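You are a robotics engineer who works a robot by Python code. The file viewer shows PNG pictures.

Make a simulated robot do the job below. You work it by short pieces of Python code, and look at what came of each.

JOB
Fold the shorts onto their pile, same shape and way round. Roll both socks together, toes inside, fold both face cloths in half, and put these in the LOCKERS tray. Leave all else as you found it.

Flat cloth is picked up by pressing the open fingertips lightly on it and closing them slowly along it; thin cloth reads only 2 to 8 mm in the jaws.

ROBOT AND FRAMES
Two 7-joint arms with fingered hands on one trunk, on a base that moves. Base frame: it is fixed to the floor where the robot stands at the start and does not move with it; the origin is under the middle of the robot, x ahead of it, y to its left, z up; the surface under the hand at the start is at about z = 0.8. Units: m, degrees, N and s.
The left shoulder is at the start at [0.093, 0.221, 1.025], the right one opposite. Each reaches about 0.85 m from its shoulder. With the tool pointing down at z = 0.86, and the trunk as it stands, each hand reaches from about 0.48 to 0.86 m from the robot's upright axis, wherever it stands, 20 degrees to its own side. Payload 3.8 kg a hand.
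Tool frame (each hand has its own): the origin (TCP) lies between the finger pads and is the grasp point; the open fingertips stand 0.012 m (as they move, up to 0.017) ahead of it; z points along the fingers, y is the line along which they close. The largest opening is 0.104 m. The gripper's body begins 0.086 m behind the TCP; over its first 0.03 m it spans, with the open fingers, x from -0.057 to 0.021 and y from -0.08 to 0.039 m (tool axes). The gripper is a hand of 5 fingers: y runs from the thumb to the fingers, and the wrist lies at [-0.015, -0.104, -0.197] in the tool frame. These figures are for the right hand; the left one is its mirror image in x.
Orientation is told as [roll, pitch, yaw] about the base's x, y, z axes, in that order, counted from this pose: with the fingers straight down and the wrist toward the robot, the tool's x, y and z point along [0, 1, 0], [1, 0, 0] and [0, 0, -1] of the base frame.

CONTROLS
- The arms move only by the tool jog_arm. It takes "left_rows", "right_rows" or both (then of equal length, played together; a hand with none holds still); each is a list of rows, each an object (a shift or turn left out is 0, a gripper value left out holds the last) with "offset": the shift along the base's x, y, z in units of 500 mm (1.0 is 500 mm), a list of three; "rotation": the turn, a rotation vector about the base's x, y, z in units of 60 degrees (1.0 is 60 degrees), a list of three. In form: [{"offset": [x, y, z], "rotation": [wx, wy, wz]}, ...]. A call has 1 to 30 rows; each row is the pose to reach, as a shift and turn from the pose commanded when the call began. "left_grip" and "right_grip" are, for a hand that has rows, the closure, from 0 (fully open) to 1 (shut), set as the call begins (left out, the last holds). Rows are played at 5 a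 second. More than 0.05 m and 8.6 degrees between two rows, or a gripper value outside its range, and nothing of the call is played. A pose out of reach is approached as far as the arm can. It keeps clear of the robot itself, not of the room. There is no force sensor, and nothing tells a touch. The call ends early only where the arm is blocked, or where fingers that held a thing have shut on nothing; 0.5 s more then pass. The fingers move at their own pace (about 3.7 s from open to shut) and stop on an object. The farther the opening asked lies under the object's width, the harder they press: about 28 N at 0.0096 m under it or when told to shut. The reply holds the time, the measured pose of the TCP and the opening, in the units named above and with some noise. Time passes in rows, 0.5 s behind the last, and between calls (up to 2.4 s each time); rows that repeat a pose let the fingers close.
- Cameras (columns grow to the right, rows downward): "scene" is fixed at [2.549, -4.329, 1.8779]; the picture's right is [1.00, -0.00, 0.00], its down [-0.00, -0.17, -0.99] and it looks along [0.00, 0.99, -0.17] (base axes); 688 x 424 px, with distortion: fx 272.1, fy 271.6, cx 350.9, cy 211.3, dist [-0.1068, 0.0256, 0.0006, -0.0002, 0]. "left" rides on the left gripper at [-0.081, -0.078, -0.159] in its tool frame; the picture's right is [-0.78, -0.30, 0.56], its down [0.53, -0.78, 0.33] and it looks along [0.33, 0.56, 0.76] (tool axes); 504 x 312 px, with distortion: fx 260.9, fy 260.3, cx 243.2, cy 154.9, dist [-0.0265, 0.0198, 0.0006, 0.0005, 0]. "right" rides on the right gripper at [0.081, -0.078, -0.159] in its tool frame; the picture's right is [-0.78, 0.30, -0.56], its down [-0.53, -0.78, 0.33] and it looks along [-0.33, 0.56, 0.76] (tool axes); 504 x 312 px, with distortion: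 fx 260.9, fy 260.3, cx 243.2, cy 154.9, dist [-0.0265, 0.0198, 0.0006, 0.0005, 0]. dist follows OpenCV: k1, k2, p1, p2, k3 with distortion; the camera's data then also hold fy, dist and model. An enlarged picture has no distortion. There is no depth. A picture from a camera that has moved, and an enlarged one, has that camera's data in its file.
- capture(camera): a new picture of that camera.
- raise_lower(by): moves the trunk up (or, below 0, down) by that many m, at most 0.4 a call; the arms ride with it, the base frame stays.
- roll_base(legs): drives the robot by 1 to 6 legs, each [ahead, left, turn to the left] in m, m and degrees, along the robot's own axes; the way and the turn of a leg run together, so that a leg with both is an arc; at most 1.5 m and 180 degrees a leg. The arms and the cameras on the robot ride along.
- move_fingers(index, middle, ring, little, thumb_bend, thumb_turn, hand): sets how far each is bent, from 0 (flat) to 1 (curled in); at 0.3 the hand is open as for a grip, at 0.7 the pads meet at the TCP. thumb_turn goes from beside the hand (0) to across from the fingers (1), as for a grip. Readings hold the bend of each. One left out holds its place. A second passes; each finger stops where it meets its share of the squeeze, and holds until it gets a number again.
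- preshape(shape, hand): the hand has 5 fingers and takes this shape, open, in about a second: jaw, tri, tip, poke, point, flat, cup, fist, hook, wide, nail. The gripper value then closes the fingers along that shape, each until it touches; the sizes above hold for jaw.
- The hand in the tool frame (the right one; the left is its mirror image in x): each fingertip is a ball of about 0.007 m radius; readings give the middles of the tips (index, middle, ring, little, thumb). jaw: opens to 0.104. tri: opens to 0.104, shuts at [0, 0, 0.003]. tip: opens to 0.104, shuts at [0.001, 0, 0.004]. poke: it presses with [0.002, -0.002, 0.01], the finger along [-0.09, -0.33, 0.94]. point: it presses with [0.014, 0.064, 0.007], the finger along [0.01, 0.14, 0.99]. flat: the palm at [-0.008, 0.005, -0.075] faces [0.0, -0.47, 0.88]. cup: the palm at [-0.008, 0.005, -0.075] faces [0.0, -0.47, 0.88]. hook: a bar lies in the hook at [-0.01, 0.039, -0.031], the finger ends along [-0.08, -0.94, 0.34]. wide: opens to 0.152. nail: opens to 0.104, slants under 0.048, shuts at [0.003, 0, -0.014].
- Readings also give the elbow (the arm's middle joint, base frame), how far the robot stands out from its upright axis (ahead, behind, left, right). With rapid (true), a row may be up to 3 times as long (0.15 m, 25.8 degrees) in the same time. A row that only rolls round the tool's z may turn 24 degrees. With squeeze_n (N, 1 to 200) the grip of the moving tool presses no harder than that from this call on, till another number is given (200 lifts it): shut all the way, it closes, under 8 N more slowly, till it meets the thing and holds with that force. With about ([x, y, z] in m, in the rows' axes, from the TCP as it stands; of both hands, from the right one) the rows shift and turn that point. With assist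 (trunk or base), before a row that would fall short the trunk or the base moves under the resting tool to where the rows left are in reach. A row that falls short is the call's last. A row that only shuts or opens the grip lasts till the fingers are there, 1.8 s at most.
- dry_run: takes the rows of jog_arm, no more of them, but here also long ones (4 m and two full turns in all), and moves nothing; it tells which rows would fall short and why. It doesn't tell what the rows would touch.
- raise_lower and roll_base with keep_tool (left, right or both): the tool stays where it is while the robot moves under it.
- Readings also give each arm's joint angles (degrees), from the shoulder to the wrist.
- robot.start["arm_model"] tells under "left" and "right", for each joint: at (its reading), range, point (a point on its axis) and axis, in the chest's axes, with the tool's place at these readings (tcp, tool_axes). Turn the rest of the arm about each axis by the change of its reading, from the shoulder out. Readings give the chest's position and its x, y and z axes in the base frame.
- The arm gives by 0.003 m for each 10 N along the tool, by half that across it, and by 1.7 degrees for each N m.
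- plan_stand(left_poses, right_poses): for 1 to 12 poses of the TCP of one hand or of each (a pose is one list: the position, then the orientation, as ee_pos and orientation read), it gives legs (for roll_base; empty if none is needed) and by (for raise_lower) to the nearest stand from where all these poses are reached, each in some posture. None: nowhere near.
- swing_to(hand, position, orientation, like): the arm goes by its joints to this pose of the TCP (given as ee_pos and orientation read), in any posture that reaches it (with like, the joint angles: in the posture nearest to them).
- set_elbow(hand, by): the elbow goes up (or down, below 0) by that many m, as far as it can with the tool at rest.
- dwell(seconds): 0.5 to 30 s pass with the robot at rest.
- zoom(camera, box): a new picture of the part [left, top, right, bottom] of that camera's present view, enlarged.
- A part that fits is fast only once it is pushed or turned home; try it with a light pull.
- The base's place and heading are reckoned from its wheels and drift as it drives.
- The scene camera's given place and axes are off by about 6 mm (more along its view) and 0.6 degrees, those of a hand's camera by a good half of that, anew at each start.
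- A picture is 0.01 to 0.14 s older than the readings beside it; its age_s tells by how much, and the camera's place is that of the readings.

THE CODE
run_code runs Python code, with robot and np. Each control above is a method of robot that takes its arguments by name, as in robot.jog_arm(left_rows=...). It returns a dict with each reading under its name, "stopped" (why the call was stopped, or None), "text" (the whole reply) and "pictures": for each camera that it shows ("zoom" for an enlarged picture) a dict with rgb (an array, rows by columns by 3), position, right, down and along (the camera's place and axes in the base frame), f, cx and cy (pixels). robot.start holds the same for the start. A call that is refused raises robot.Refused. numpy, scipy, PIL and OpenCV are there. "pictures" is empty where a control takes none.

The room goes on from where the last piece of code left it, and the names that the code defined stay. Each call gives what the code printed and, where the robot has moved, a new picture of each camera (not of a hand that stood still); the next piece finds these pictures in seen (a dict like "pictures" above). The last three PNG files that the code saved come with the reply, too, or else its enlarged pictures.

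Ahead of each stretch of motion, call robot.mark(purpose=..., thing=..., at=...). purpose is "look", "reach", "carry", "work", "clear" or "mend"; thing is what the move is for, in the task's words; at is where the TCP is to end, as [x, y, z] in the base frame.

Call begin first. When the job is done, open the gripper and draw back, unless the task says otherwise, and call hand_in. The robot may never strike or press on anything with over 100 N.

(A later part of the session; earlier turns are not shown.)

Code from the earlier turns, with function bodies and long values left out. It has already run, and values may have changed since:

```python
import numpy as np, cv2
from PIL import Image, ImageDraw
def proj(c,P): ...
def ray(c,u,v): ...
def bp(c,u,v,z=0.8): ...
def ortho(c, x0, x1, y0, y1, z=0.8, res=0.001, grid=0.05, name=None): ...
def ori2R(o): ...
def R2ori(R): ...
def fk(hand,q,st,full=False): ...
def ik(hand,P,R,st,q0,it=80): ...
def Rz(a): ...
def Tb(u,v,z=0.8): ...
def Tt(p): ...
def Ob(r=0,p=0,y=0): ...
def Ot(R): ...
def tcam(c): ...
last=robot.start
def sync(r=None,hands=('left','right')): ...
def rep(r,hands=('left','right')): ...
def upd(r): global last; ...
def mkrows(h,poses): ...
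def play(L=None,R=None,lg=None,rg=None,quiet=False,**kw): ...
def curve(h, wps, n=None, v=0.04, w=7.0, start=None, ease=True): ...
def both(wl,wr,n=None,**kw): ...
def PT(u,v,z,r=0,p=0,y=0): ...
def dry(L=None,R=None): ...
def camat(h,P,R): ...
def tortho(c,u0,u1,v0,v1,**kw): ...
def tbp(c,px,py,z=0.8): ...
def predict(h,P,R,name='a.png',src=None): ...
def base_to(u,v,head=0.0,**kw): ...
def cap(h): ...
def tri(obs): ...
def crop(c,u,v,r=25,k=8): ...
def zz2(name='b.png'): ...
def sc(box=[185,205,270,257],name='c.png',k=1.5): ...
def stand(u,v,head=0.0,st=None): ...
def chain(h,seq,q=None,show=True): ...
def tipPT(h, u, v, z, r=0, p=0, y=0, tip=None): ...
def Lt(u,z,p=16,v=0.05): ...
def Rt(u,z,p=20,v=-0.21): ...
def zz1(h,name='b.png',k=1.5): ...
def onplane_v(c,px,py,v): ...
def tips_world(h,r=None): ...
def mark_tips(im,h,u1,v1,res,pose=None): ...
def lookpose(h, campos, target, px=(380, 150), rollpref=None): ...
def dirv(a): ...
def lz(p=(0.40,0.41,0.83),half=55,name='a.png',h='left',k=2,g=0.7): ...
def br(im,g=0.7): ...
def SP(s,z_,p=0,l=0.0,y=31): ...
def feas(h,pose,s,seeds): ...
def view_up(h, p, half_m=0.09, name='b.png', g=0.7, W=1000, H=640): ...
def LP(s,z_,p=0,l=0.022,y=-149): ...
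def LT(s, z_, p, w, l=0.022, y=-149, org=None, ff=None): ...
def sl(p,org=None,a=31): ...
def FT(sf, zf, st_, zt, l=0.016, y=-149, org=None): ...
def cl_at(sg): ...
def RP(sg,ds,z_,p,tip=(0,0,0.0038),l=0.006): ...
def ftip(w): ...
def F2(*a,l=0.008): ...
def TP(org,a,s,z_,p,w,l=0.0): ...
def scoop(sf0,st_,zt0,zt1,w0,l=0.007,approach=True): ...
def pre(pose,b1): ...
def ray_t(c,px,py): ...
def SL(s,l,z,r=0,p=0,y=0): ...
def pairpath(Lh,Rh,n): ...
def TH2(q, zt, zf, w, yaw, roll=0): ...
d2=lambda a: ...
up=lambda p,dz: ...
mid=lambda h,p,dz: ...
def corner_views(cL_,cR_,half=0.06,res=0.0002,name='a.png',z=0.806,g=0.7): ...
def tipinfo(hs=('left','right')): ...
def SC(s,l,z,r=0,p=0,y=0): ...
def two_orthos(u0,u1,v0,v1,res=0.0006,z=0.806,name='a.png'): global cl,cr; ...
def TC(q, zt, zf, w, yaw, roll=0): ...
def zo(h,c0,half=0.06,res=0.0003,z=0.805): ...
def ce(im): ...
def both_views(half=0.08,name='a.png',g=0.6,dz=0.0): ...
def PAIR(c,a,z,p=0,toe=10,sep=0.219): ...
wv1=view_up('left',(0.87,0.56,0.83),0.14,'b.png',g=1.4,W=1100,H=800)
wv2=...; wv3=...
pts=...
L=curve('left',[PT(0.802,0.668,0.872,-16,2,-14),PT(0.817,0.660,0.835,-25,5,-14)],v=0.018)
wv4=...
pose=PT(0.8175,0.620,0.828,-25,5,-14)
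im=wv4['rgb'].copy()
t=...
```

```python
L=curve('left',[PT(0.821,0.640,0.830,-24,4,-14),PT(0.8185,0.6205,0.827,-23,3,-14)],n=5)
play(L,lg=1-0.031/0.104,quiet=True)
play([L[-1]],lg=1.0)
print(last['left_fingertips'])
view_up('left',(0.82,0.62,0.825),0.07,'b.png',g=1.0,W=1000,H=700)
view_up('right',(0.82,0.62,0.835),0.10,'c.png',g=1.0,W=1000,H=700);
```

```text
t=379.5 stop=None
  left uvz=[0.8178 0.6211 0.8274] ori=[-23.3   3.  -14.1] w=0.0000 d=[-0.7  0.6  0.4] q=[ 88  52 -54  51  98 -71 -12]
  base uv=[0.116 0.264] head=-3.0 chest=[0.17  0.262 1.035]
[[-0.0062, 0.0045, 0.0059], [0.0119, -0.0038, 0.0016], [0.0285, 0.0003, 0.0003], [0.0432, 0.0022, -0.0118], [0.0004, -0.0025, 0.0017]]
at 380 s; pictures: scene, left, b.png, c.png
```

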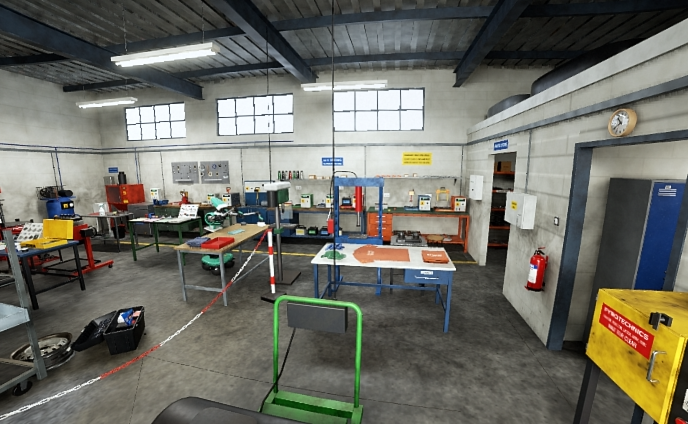

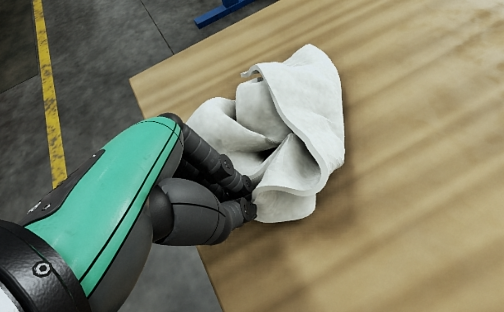

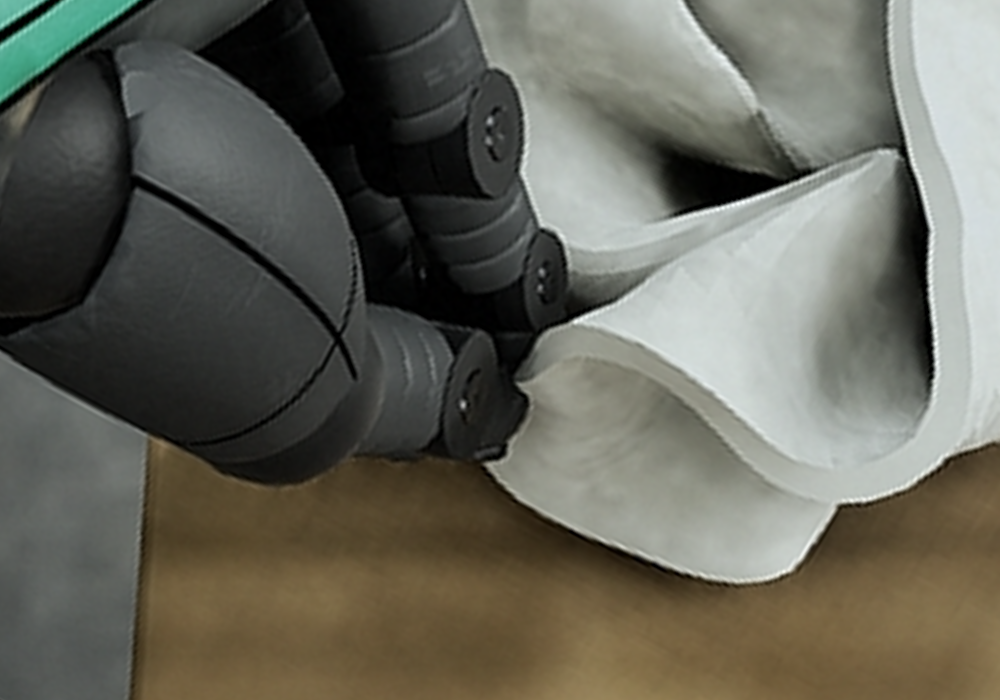

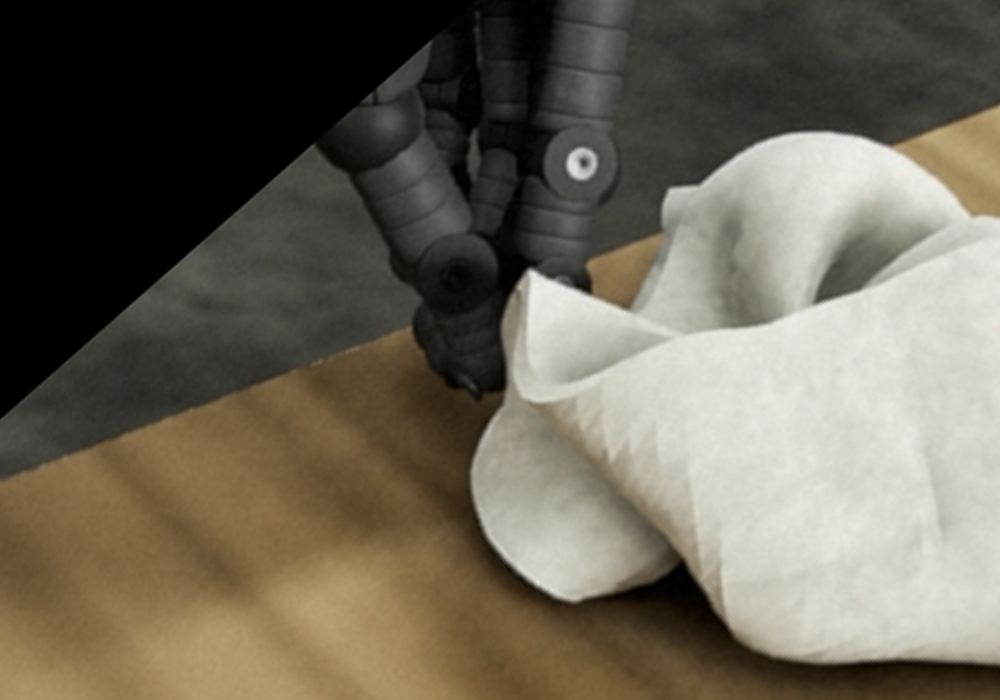

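```python
robot.mark(purpose='work',thing='white face cloth',at=Tb(0.812,0.612,0.87).tolist())
L=curve('left',[PT(0.812,0.612,0.868,-20,2,-14)],n=5)
play(L)
print(last['left_fingertips'])
view_up('left',(0.82,0.61,0.85),0.07,'b.png',g=1.0,W=1000,H=700)
view_up('right',(0.82,0.61,0.85),0.10,'c.png',g=1.0,W=1000,H=700);
```

```text
t=381.1 stop=None
  left uvz=[0.8116 0.6127 0.8679] ori=[-20.    1.9 -14.1] w=0.0000 d=[-0.4  0.7 -0.1] q=[ 90  56 -53  60  94 -72  -6]
  base uv=[0.116 0.264] head=-3.0 chest=[0.17  0.262 1.035]
[[-0.0062, 0.0065, 0.0055], [0.0119, -0.0038, 0.0016], [0.0285, 0.0003, 0.0003], [0.0432, 0.0022, -0.0118], [0.0004, -0.0025, 0.0017]]
at 381 s; pictures: scene, left, b.png, c.png
```

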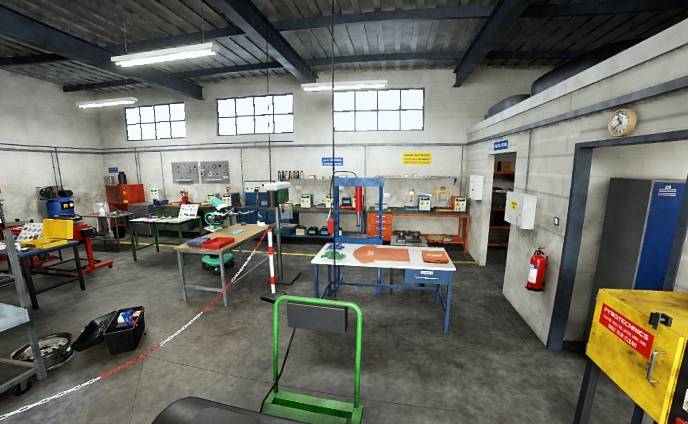

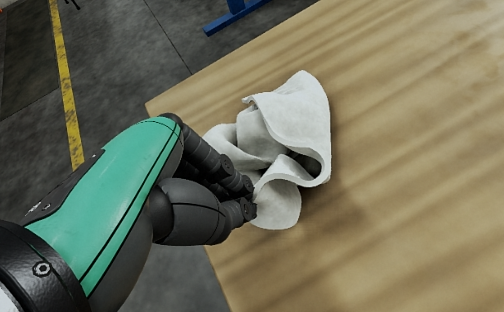

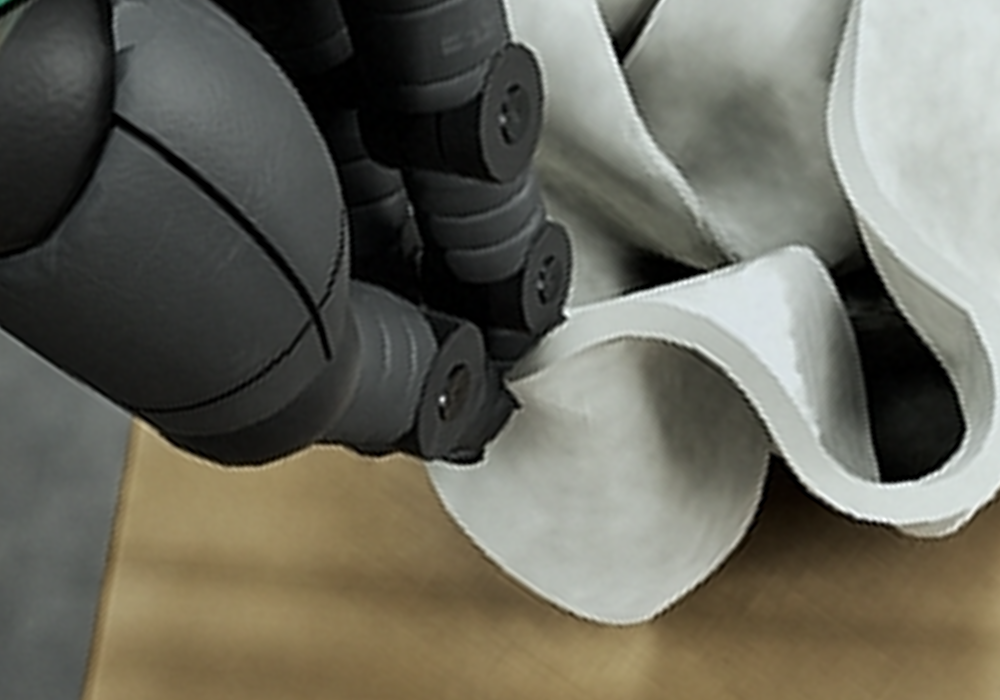

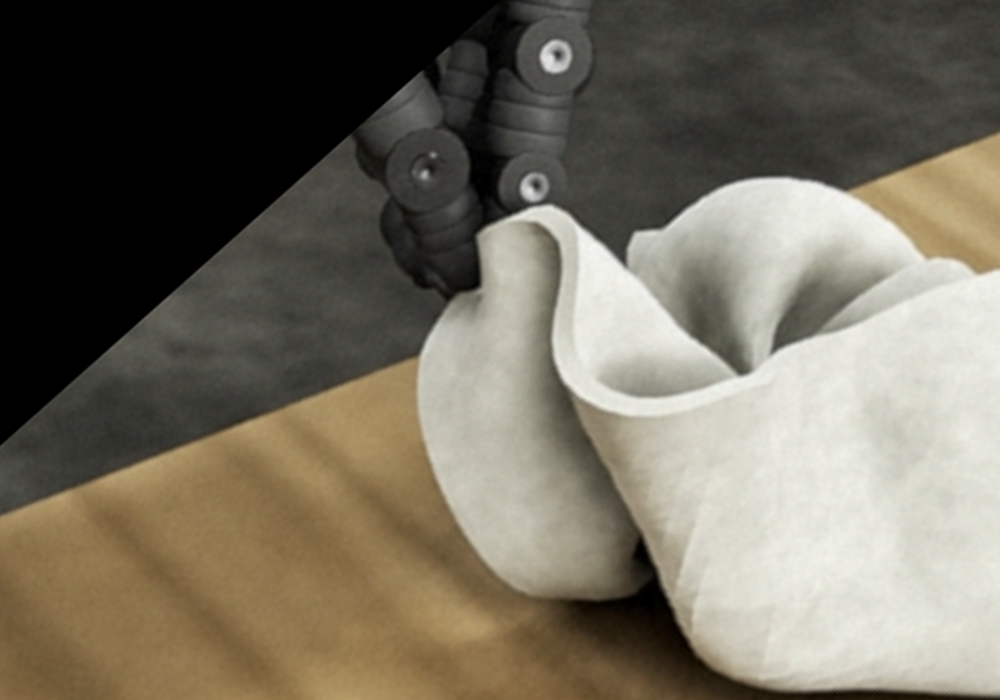

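```python
robot.mark(purpose='work',thing='white face cloth',at=Tb(0.76,0.46,1.16).tolist())
L=curve('left',[PT(0.795,0.545,0.94,-16,0,-16),PT(0.775,0.49,1.05,-10,-5,-20),PT(0.76,0.46,1.16,-6,-10,-22)],v=0.022)
t=robot.dry_run(left_rows=mkrows('left',L))['text'];print(len(L),t)
if 'every row is in reach' in t:
    play(L)
    print(last['left_fingertips'])
```

```text
18 every row is in reach
left fingertips at the last pose, as now bent (base frame): [[0.819, 0.341, 1.157], [0.819, 0.362, 1.157], [0.831, 0.374, 1.158], [0.839, 0.388, 1.168], [0.815, 0.352, 1.158]]
t=385.1 stop=None
  left uvz=[0.7594 0.4601 1.1609] ori=[ -6.1 -10.  -21.9] w=0.0000 d=[-0.6  0.1  0.9] q=[121  44 -54  74  83 -90  13]
  base uv=[0.116 0.264] head=-3.0 chest=[0.17  0.261 1.035]
[[-0.0062, 0.0065, 0.0055], [0.0119, -0.0038, 0.0016], [0.0285, 0.0003, 0.0003], [0.0432, 0.0022, -0.0118], [0.0004, -0.0025, 0.0017]]
at 385 s; pictures: scene, left
```

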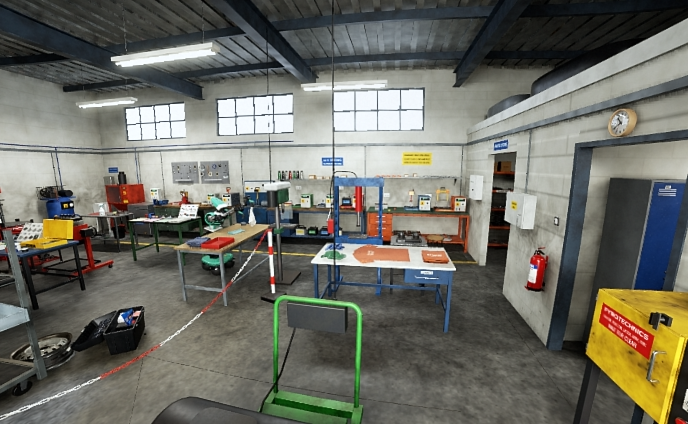

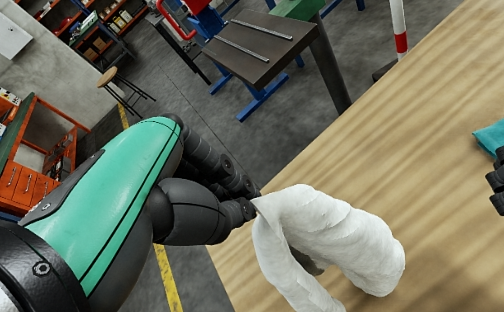

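```python
hl=robot.zoom(camera='left',box=[225,165,435,312])['pictures']['zoom']
Image.fromarray(br(cv2.resize(hl['rgb'],None,fx=2,fy=2,interpolation=cv2.INTER_CUBIC),1.2)).save('a.png')
hr=view_up('right',(0.76,0.44,0.95),0.19,'b.png',g=1.4,W=900,H=800)
hz=sc([240,203,260,231],'c.png',2)
```

```text
at 388 s; pictures: a.png, b.png, c.png
```

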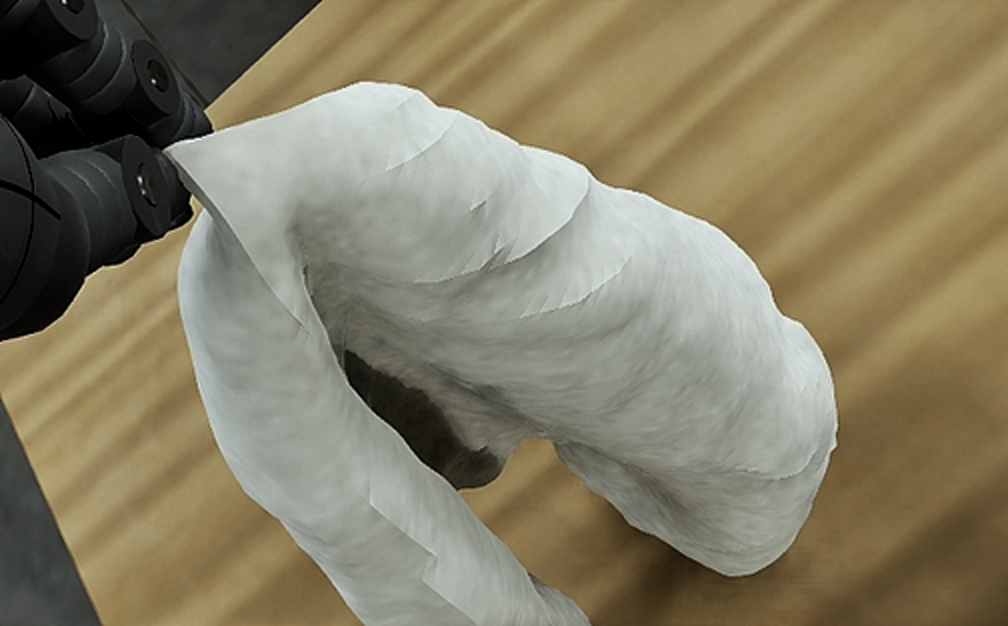

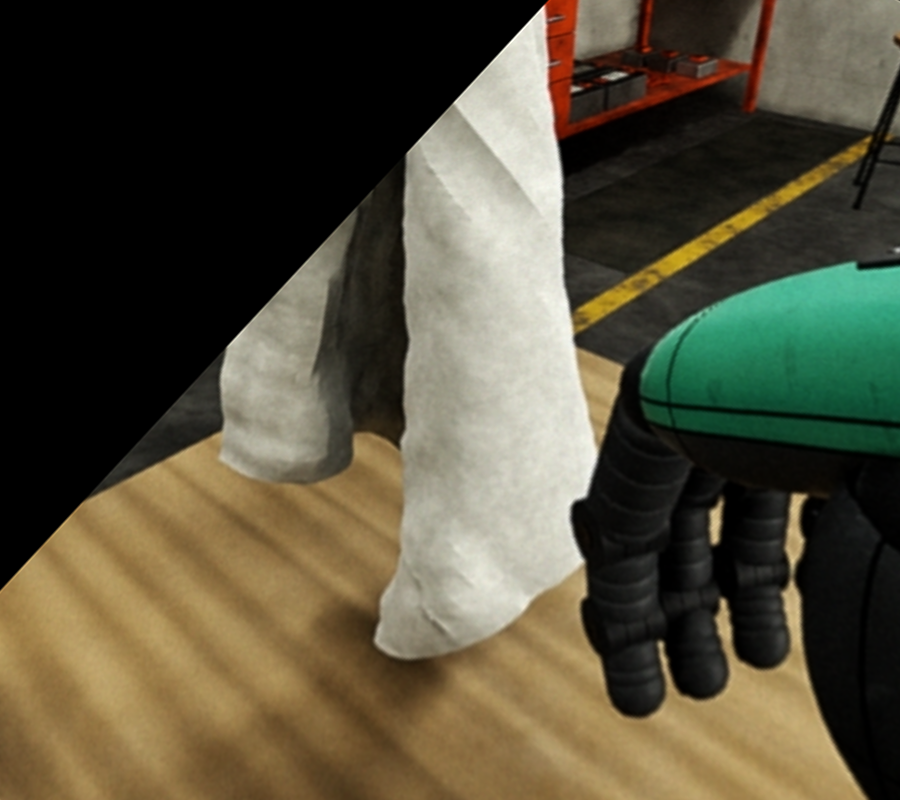

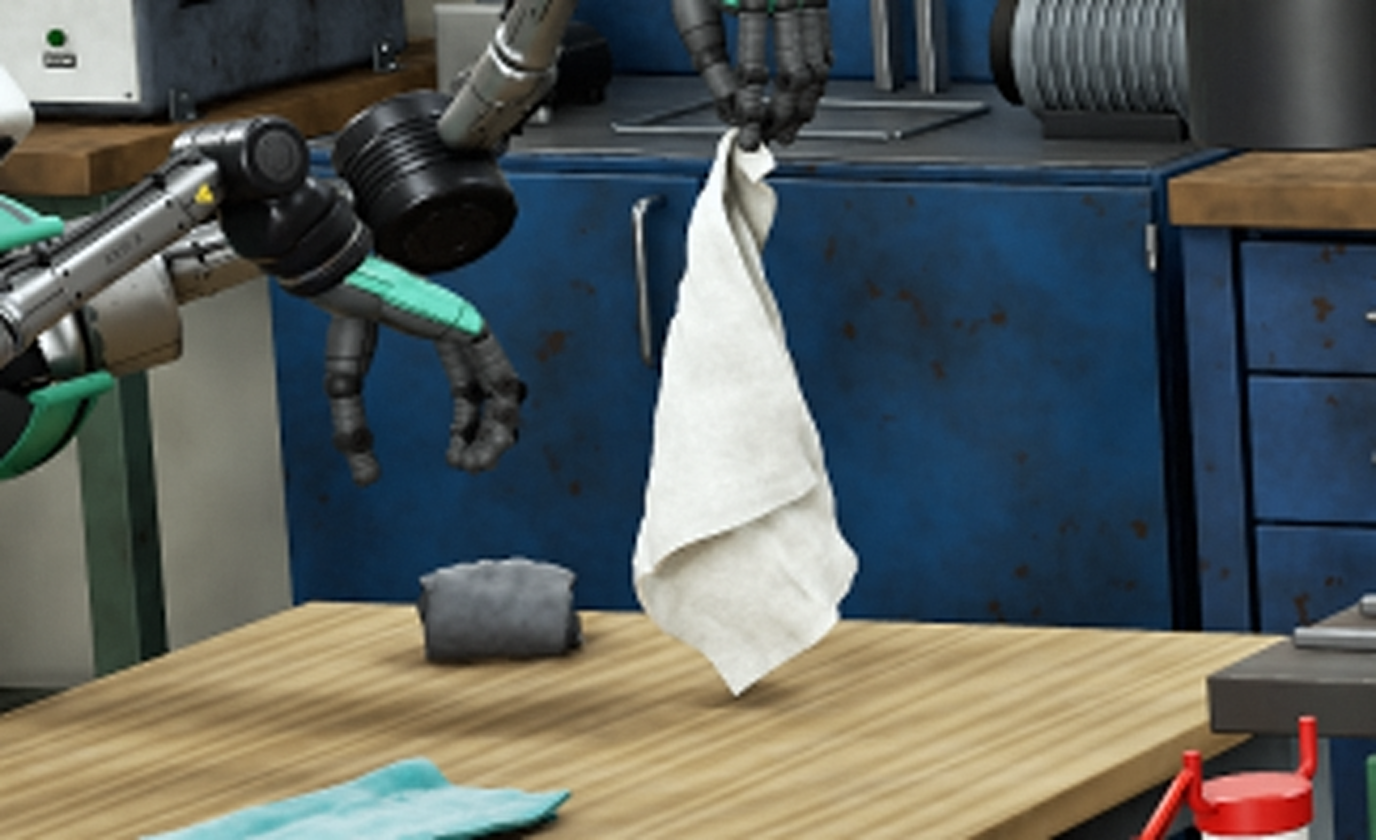

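```python
tl_=tips_world('left');tr_=tips_world('right')
for nm,p,o in (('Lindex',tl_[0],(752,140)),('Rthumb',tr_[4],(366,468)),('Rindex',tr_[0],(460,450))):
    print(nm,np.round(proj(hz,p)*2),o,np.round(np.array(o)-proj(hz,p)*2))
print(hz['f']*2/4.8)
```

```text
Lindex [737. 140.] (752, 140) [15.  0.]
Rthumb [348. 466.] (366, 468) [18.  2.]
Rindex [443. 452.] (460, 450) [17. -2.]
1575.625
at 388 s; pictures: none, as the robot has not moved
```

```python
so=np.array([16.5,0])
def sray(px,py): 
    c=tcam(hz);return c['position'],ray(c,(px-so[0])/2,(py-so[1])/2)
ia=br(cv2.resize(hl['rgb'],None,fx=2,fy=2,interpolation=cv2.INTER_CUBIC),1.0).copy();ib=hr['rgb'].copy()
for nm,(px,py),col in (('corner',(818,487),(255,0,0)),('low',(735,695),(0,0,255)),('fold',(645,585),(0,160,0)),('farfold',(856,562),(255,0,255))):
    o,d=sray(px,py)
    for v_ in np.arange(0.34,0.56,0.02):
        p=o+d*(v_-o[1])/d[1]
        for im_,c_,k_ in ((ia,hl,2),(ib,hr,1)):
            uv=proj(tcam(c_),p)*k_
            if np.all(np.isfinite(uv)):
                cv2.circle(im_,(int(uv[0]),int(uv[1])),3,col,-1);cv2.putText(im_,'%d'%round(v_*100),(int(uv[0])+4,int(uv[1])),0,0.4,col,1)
    print(nm,np.round(o+d*(0.40-o[1])/d[1],3))
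Image.fromarray(ia).save('a.png');Image.fromarray(ib).save('b.png')
```

```text
corner [0.819 0.4   0.948]
low [0.755 0.4   0.814]
fold [0.7   0.4   0.882]
farfold [0.841 0.4   0.901]
at 388 s; pictures: a.png, b.png
```

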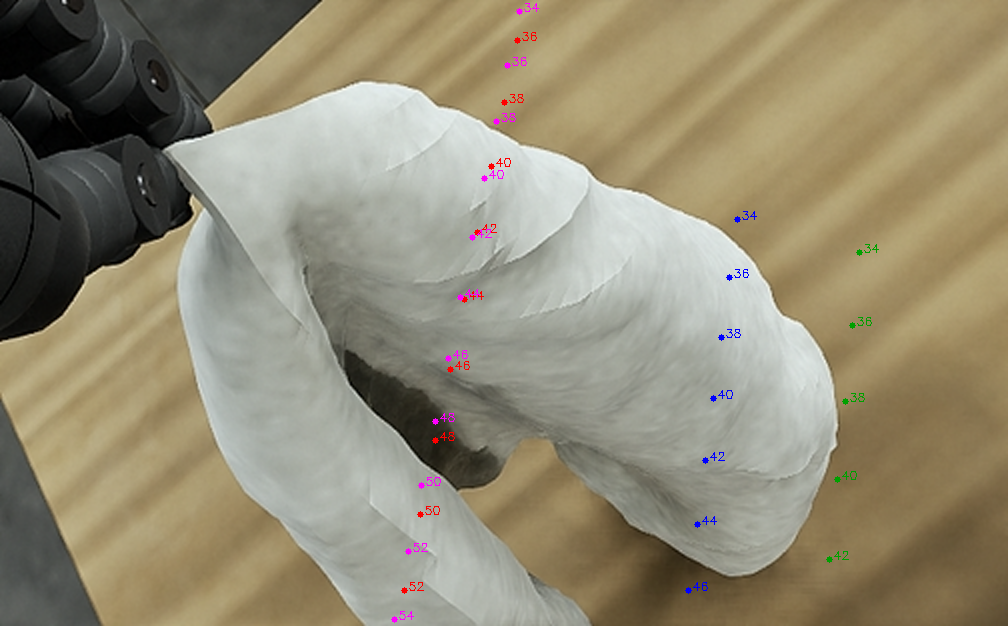

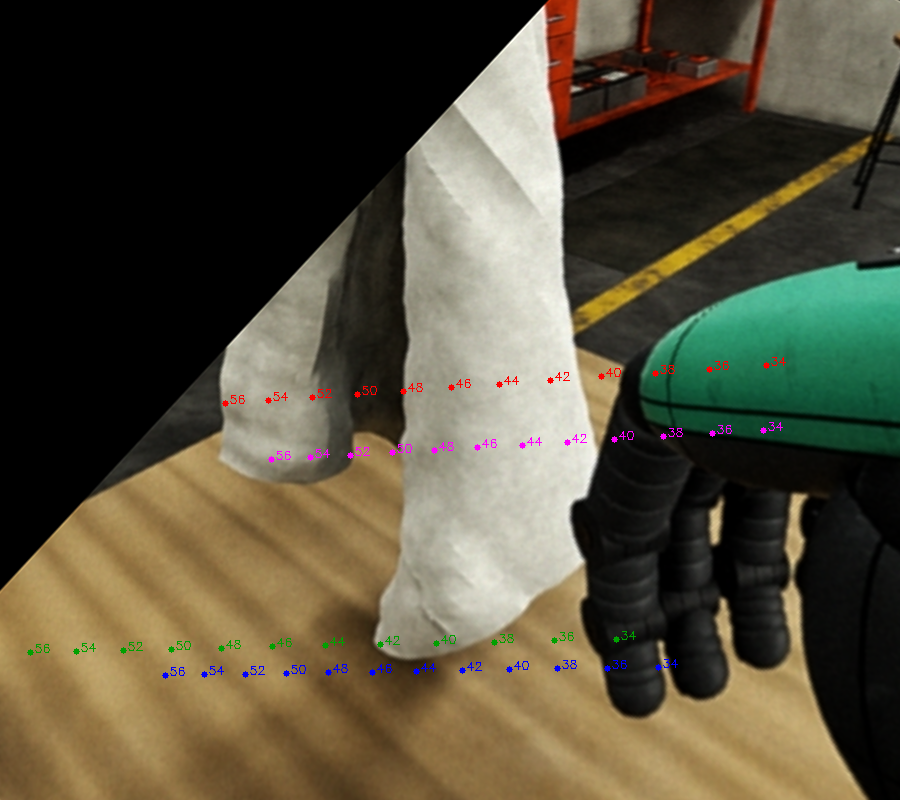

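```python
WL=[PT(0.71,0.45,1.172,-4,-8,-95)]
WR=[PT(0.67,0.245,0.995,25,0,42)]
L,R=both(WL,WR,v=0.03,w=6)
t=robot.dry_run(left_rows=mkrows('left',L),right_rows=mkrows('right',R))['text'];print(len(L),t)
if 'every row is in reach' in t:
    robot.mark(purpose='reach',thing='white face cloth',at=Tb(0.70,0.38,0.955).tolist())
    play(L,R,rg=1-0.05/0.104)
    print(last['left_fingertips'])
```

```text
14 left hand would fall short: row 13, 14 (row 13: joint 6 at its end (1 is at the shoulder); short by 0.002 m and 3.0 degrees; the last pose is in reach with the trunk moved by 0.05 m; with assist the robot looks for a place from which the rows are in reach)
left fingertips at the last pose, as now bent (base frame): [[0.758, 0.342, 1.169], [0.778, 0.348, 1.169], [0.792, 0.341, 1.171], [0.808, 0.337, 1.182], [0.766, 0.349, 1.17]]
right fingertips at the last pose, as now bent (base frame): [[0.717, 0.173, 0.994], [0.726, 0.16, 0.987], [0.735, 0.146, 0.984], [0.749, 0.132, 0.988], [0.67, 0.134, 0.993]]
at 389 s; pictures: scene
```

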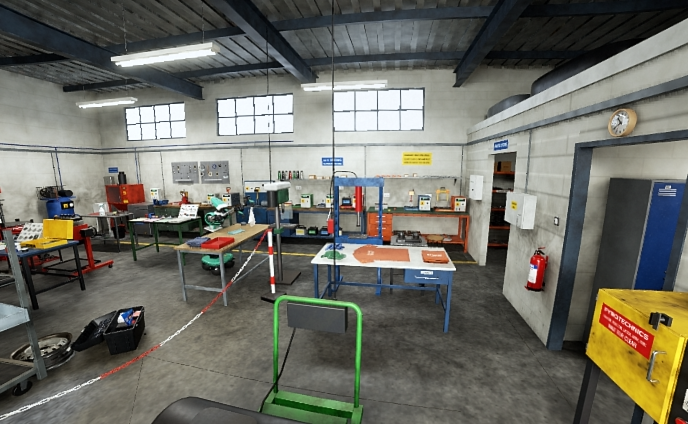

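```python
for rl,p_,yw in [(2,-16,-95),(6,-20,-95),(4,-20,-88)]:
    WL=[PT(0.715,0.45,1.17,rl,p_,yw)]
    L,R=both(WL,WR,v=0.03,w=6)
    t=robot.dry_run(left_rows=mkrows('left',L),right_rows=mkrows('right',R))['text'];print(len(L),t[:200])
    if 'every row is in reach' in t:
        robot.mark(purpose='reach',thing='white face cloth',at=Tb(0.70,0.38,0.955).tolist())
        play(L,R,rg=1-0.05/0.104)
        print(last['left_fingertips']);break
```

```text
14 every row is in reach
left fingertips at the last pose, as now bent (base frame): [[0.763, 0.341, 1.167], [0.783, 0.347, 1.168], [0.797, 0.341, 1.171], [0.812, 0.339, 1.184], [0.771, 0.348, 1.168]]
ri
t=392.8 stop=None
  left uvz=[0.7146 0.4507 1.1705] ori=[  2.  -16.1 -95.1] w=0.0000 d=[-0.4  0.7  0.5] q=[ 127   26  -47   30  112 -116  -60]
  right uvz=[0.6696 0.2454 0.9958] ori=[25.   0.  42.1] w=0.0490 d=[-0.4  0.4  0.8] q=[107  33 -66  88 103 -73  19]
  base uv=[0.116 0.264] head=-3.0 chest=[0.169 0.262 1.035]
[[-0.0066, 0.0048, 0.0053], [0.0119, -0.0038, 0.0016], [0.0285, 0.0003, 0.0003], [0.0432, 0.0022, -0.0118], [0.002, -0.0001, 0.0022]]
at 393 s; pictures: scene, right, left
```

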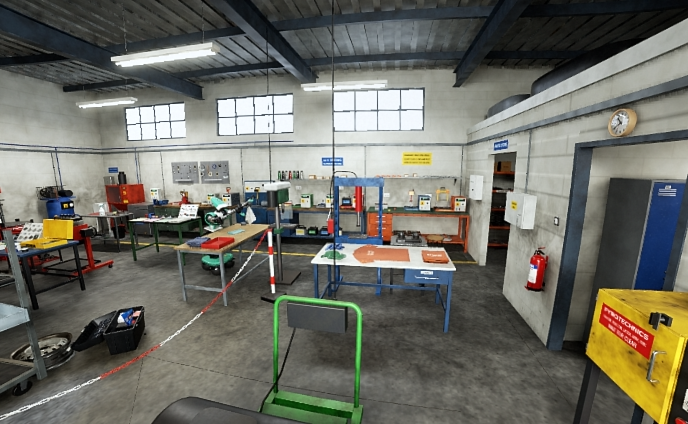

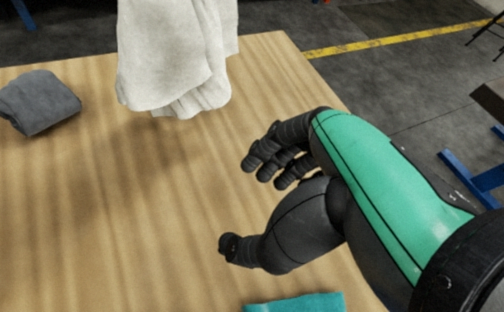

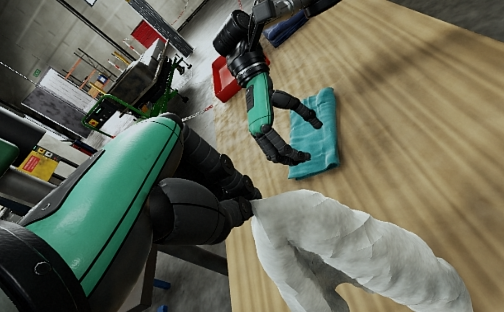

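```python
hl=robot.zoom(camera='left',box=[225,135,475,312])['pictures']['zoom']
Image.fromarray(br(cv2.resize(hl['rgb'],None,fx=2,fy=2,interpolation=cv2.INTER_CUBIC),1.2)).save('a.png')
hr=view_up('right',(0.71,0.41,0.95),0.16,'b.png',g=1.4,W=900,H=800)
hz=sc([237,203,257,231],'c.png',2)
```

```text
at 395 s; pictures: a.png, b.png, c.png
```

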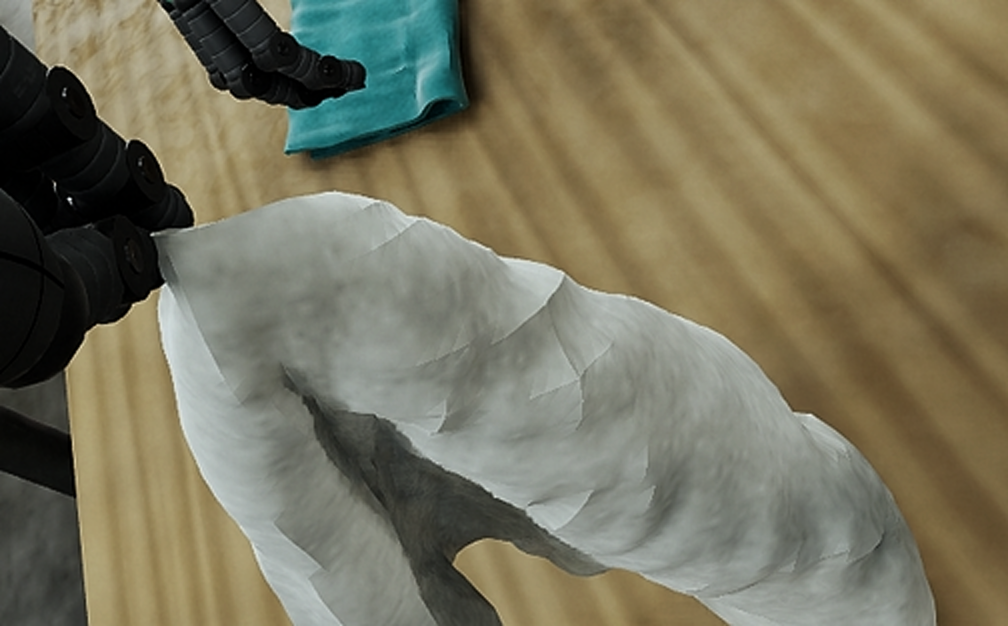

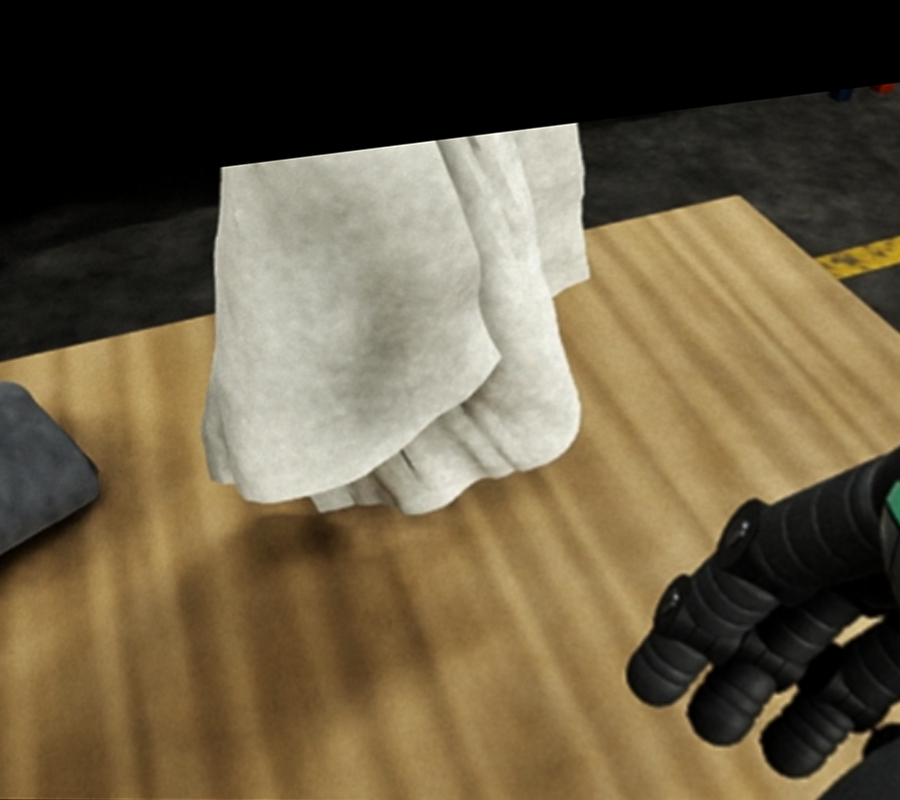

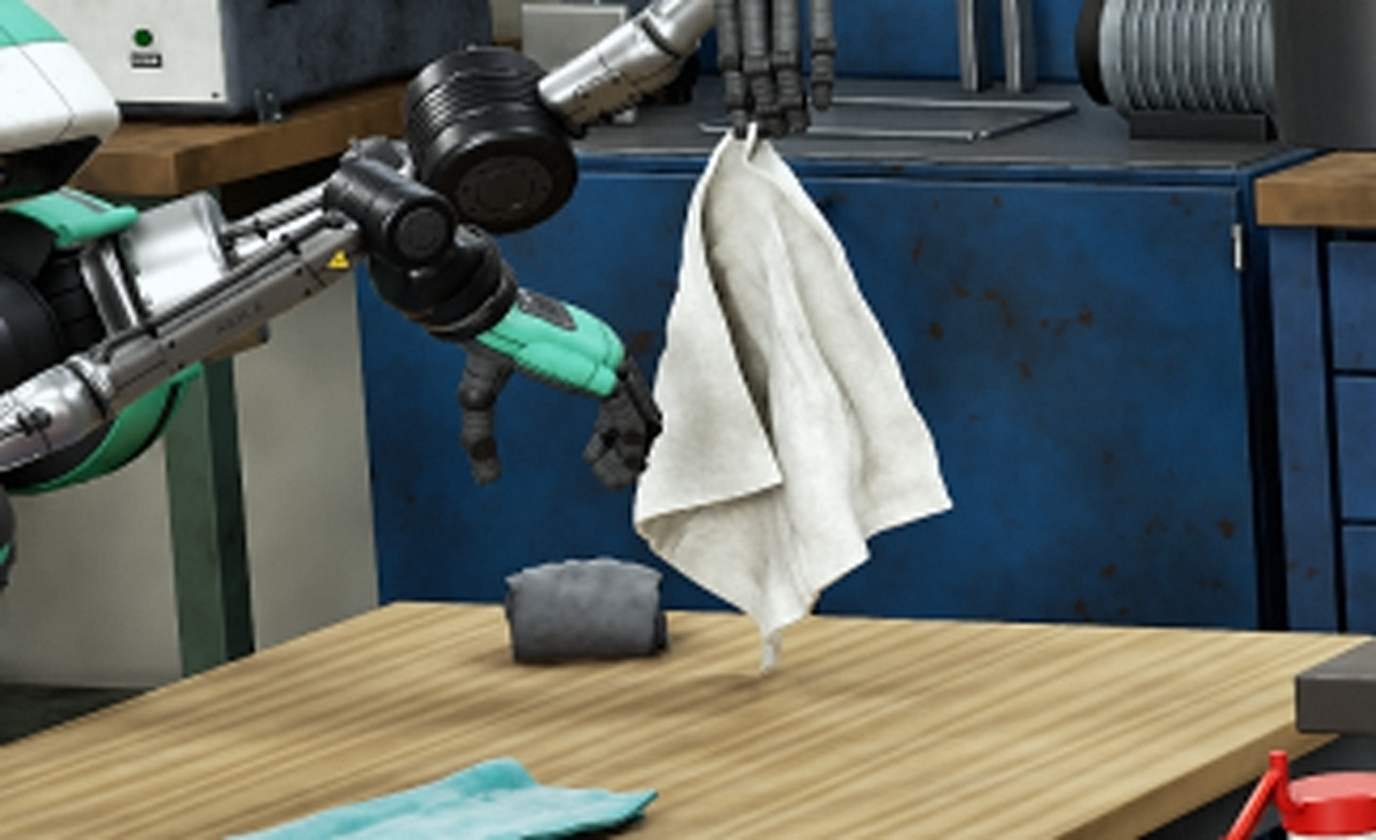

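```python
tl_=tips_world('left');tr_=tips_world('right')
print(np.round(np.array((487,468))-proj(hz,tr_[4])*2),np.round(np.array((738,122))-proj(hz,tl_[0])*2))
so=np.array([17,1.0])
def sobs(px,py): return (hz,(px-so[0])/2,(py-so[1])/2)
print('corner',tri([sobs(782,483),(hr,501,358)]))
def match(spx,poly):
    o,d=sray(*spx);ts=(np.linspace(0.3,0.55,500)-o[1])/d[1];Q=o+ts[:,None]*d
    uv=proj(tcam(hr),Q);E=np.vstack([np.linspace(poly[i],poly[i+1],40) for i in range(len(poly)-1)])
    D=np.linalg.norm(uv[:,None]-E[None],axis=2);i,j=np.unravel_index(np.nanargmin(D),D.shape);return np.round(Q[i],3),round(D[i,j],1)
low=np.array([(501,358),(480,388),(440,416),(400,448),(350,481),(290,499),(250,501),(235,485)],float)
side=np.array([(501,358),(480,310),(480,265),(462,205),(438,142)],float)
for s_ in [(760,489),(735,496),(700,505),(665,515)]: print(s_,match(s_,low))
for s_ in [(772,450),(760,415),(745,375)]: print(s_,match(s_,side))
print('body fold',tri([sobs(868,555),(hr,575,440)]))
print(Tt(hr['position']))
```

```text
[21.  4.] [ 4. -3.]
corner (array([0.7323, 0.4164, 0.9497]), [array([ 2.5, -3.3]), array([-3.9, 13.7])])
(760, 489) (array([0.714, 0.415, 0.941]), np.float64(0.3))
(735, 496) (array([0.699, 0.412, 0.937]), np.float64(0.2))
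(700, 505) (array([0.677, 0.408, 0.932]), np.float64(0.6))
(665, 515) (array([0.651, 0.413, 0.923]), np.float64(0.6))
(772, 450) (array([0.728, 0.408, 0.968]), np.float64(0.3))
(760, 415) (array([0.721, 0.409, 0.99 ]), np.float64(0.2))
(745, 375) (array([0.715, 0.404, 1.016]), np.float64(0.2))
body fold (array([0.7761, 0.421 , 0.8961]), [array([-3.,  3.]), array([  3.5, -10.8])])
[0.60778315 0.19710528 1.1746    ]
at 395 s; pictures: none, as the robot has not moved
```

```python
WR=[PT(0.705,0.24,0.995,30,0,52),PT(0.735,0.27,0.985,35,0,62)]
for rl,p_,yw in [(2,-16,-108),(4,-20,-108),(4,-20,-102),(2,-17,-95)]:
    WL=[PT(0.675,0.375,1.168,rl,p_,yw)]
    L,R=both(WL,WR,n=12)
    t=robot.dry_run(left_rows=mkrows('left',L+[L[-1]]),right_rows=mkrows('right',R+[PT(0.665,0.335,0.962,35,0,62)]))['text'];print(len(L),rl,p_,yw,t[:220])
    if 'every row is in reach' in t:
        robot.mark(purpose='reach',thing='white face cloth',at=Tb(0.665,0.335,0.962).tolist())
        play(L,R,rg=1-0.04/0.104)
        print(last['left_fingertips']);break
hr=view_up('right',(0.68,0.34,0.96),0.10,'b.png',g=1.4,W=900,H=800)
hz=sc([234,203,254,231],'c.png',2)
```

```text
12 2 -16 -108 every row is in reach
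left fingertips at the last pose, as now bent (base frame): [[0.711, 0.275, 1.165], [0.732, 0.276, 1.166], [0.745, 0.266, 1.169], [0.759, 0.261, 1.182], [0.722, 0.277, 1.167]]
right fingertips at th
t=398.0 stop=None
  left uvz=[0.6744 0.3755 1.1679] ori=[   1.8  -16.1 -107.9] w=0.0000 d=[-0.6  0.5 -0.1] q=[ 121   23  -42   45  118 -115  -54]
  right uvz=[0.734  0.2702 0.9854] ori=[35.  -0.2 62.1] w=0.0380 d=[-1.   0.2  0.4] q=[111   2 -62  28 114 -93 -22]
  base uv=[0.116 0.264] head=-3.0 chest=[0.17  0.261 1.035]
[[-0.0066, 0.0048, 0.0053], [0.0119, -0.0038, 0.0016], [0.0285, 0.0003, 0.0003], [0.0432, 0.0022, -0.0118], [0.002, -0.0001, 0.0022]]
at 399 s; pictures: scene, right, left, b.png, c.png
```

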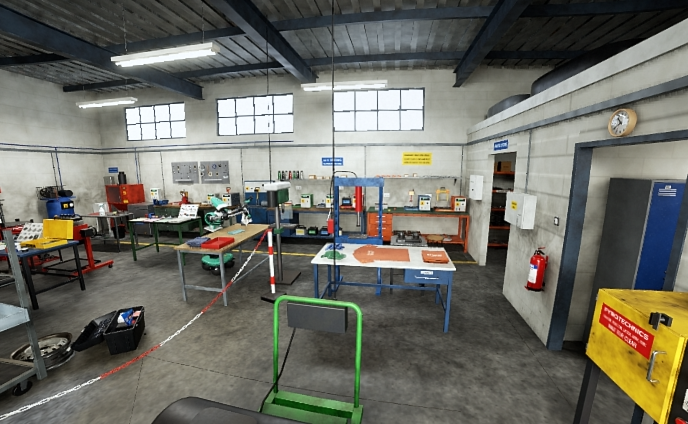

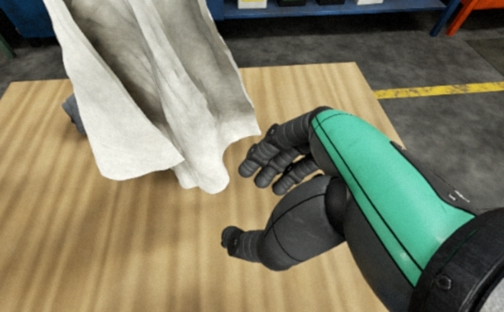

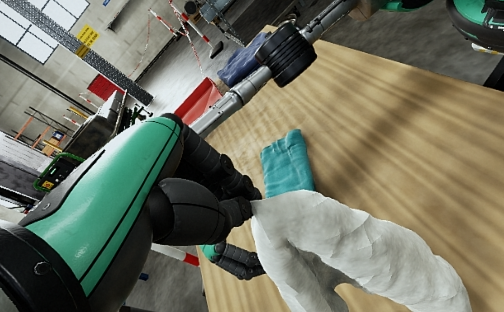

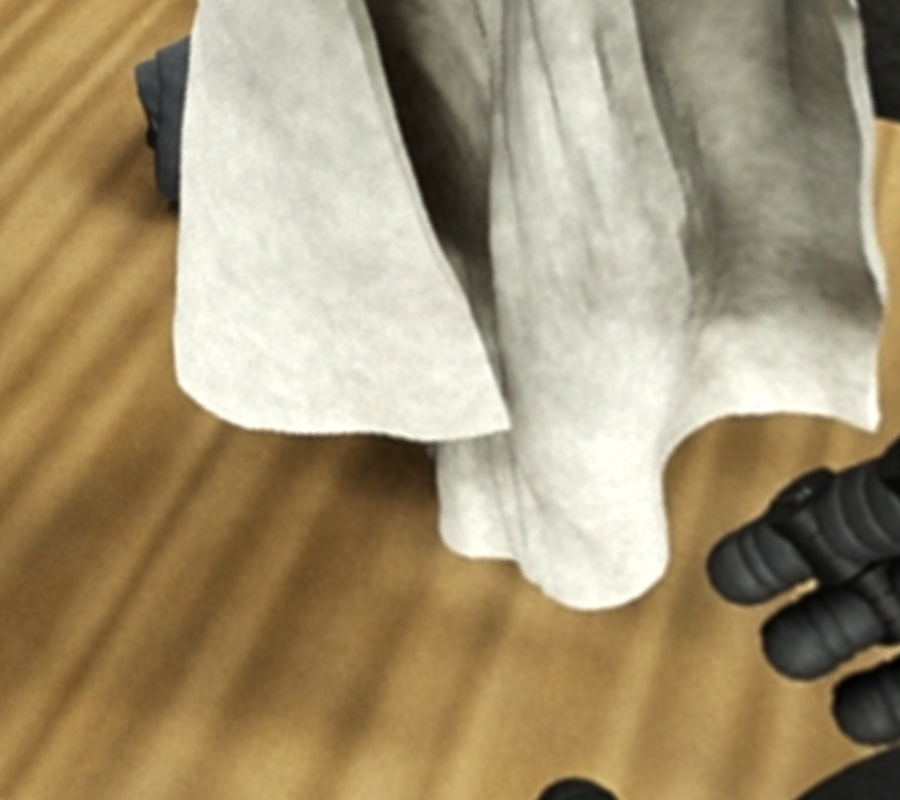

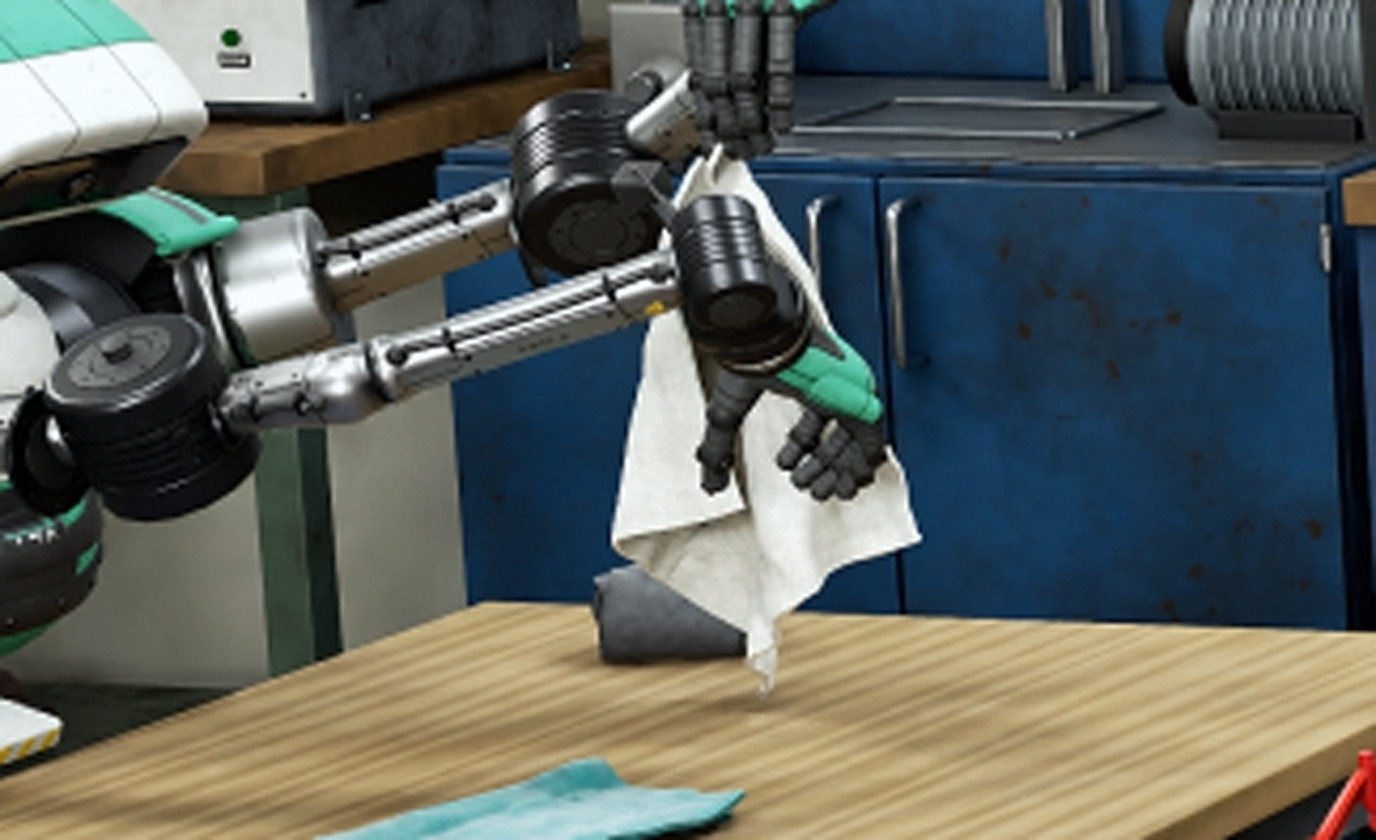

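```python
hr=view_up('right',(0.69,0.33,0.96),0.11,'b.png',g=1.3,W=900,H=900)
hz=sc([238,212,252,226],'c.png',2)
tr_=tips_world('right');tl_=tips_world('left')
im=hr['rgb'].copy()
for p in tr_:
    uv=proj(hr,p);cv2.circle(im,(int(uv[0]),int(uv[1])),int(hr['f']*0.007/np.linalg.norm(p-hr['position'])),(255,0,0),1)
Image.fromarray(im).save('b.png')
im=cv2.resize(hz['rgb'],None,fx=2,fy=2,interpolation=cv2.INTER_CUBIC)
for p in list(tr_):
    uv=proj(hz,p)*2;cv2.circle(im,(int(uv[0]),int(uv[1])),int(2*hz['f']*0.007/np.linalg.norm(p-hz['position'])),(255,0,0),1);print(np.round(uv))
Image.fromarray(im).save('c.png')
print([np.round(proj(hr,p)) for p in tr_])
```

```text
[735. 398.]
[751. 419.]
[768. 431.]
[791. 433.]
[661. 420.]
[array([658., 546.]), array([711., 613.]), array([769., 662.]), array([874., 719.]), array([516., 783.])]
at 399 s; pictures: b.png, c.png
```

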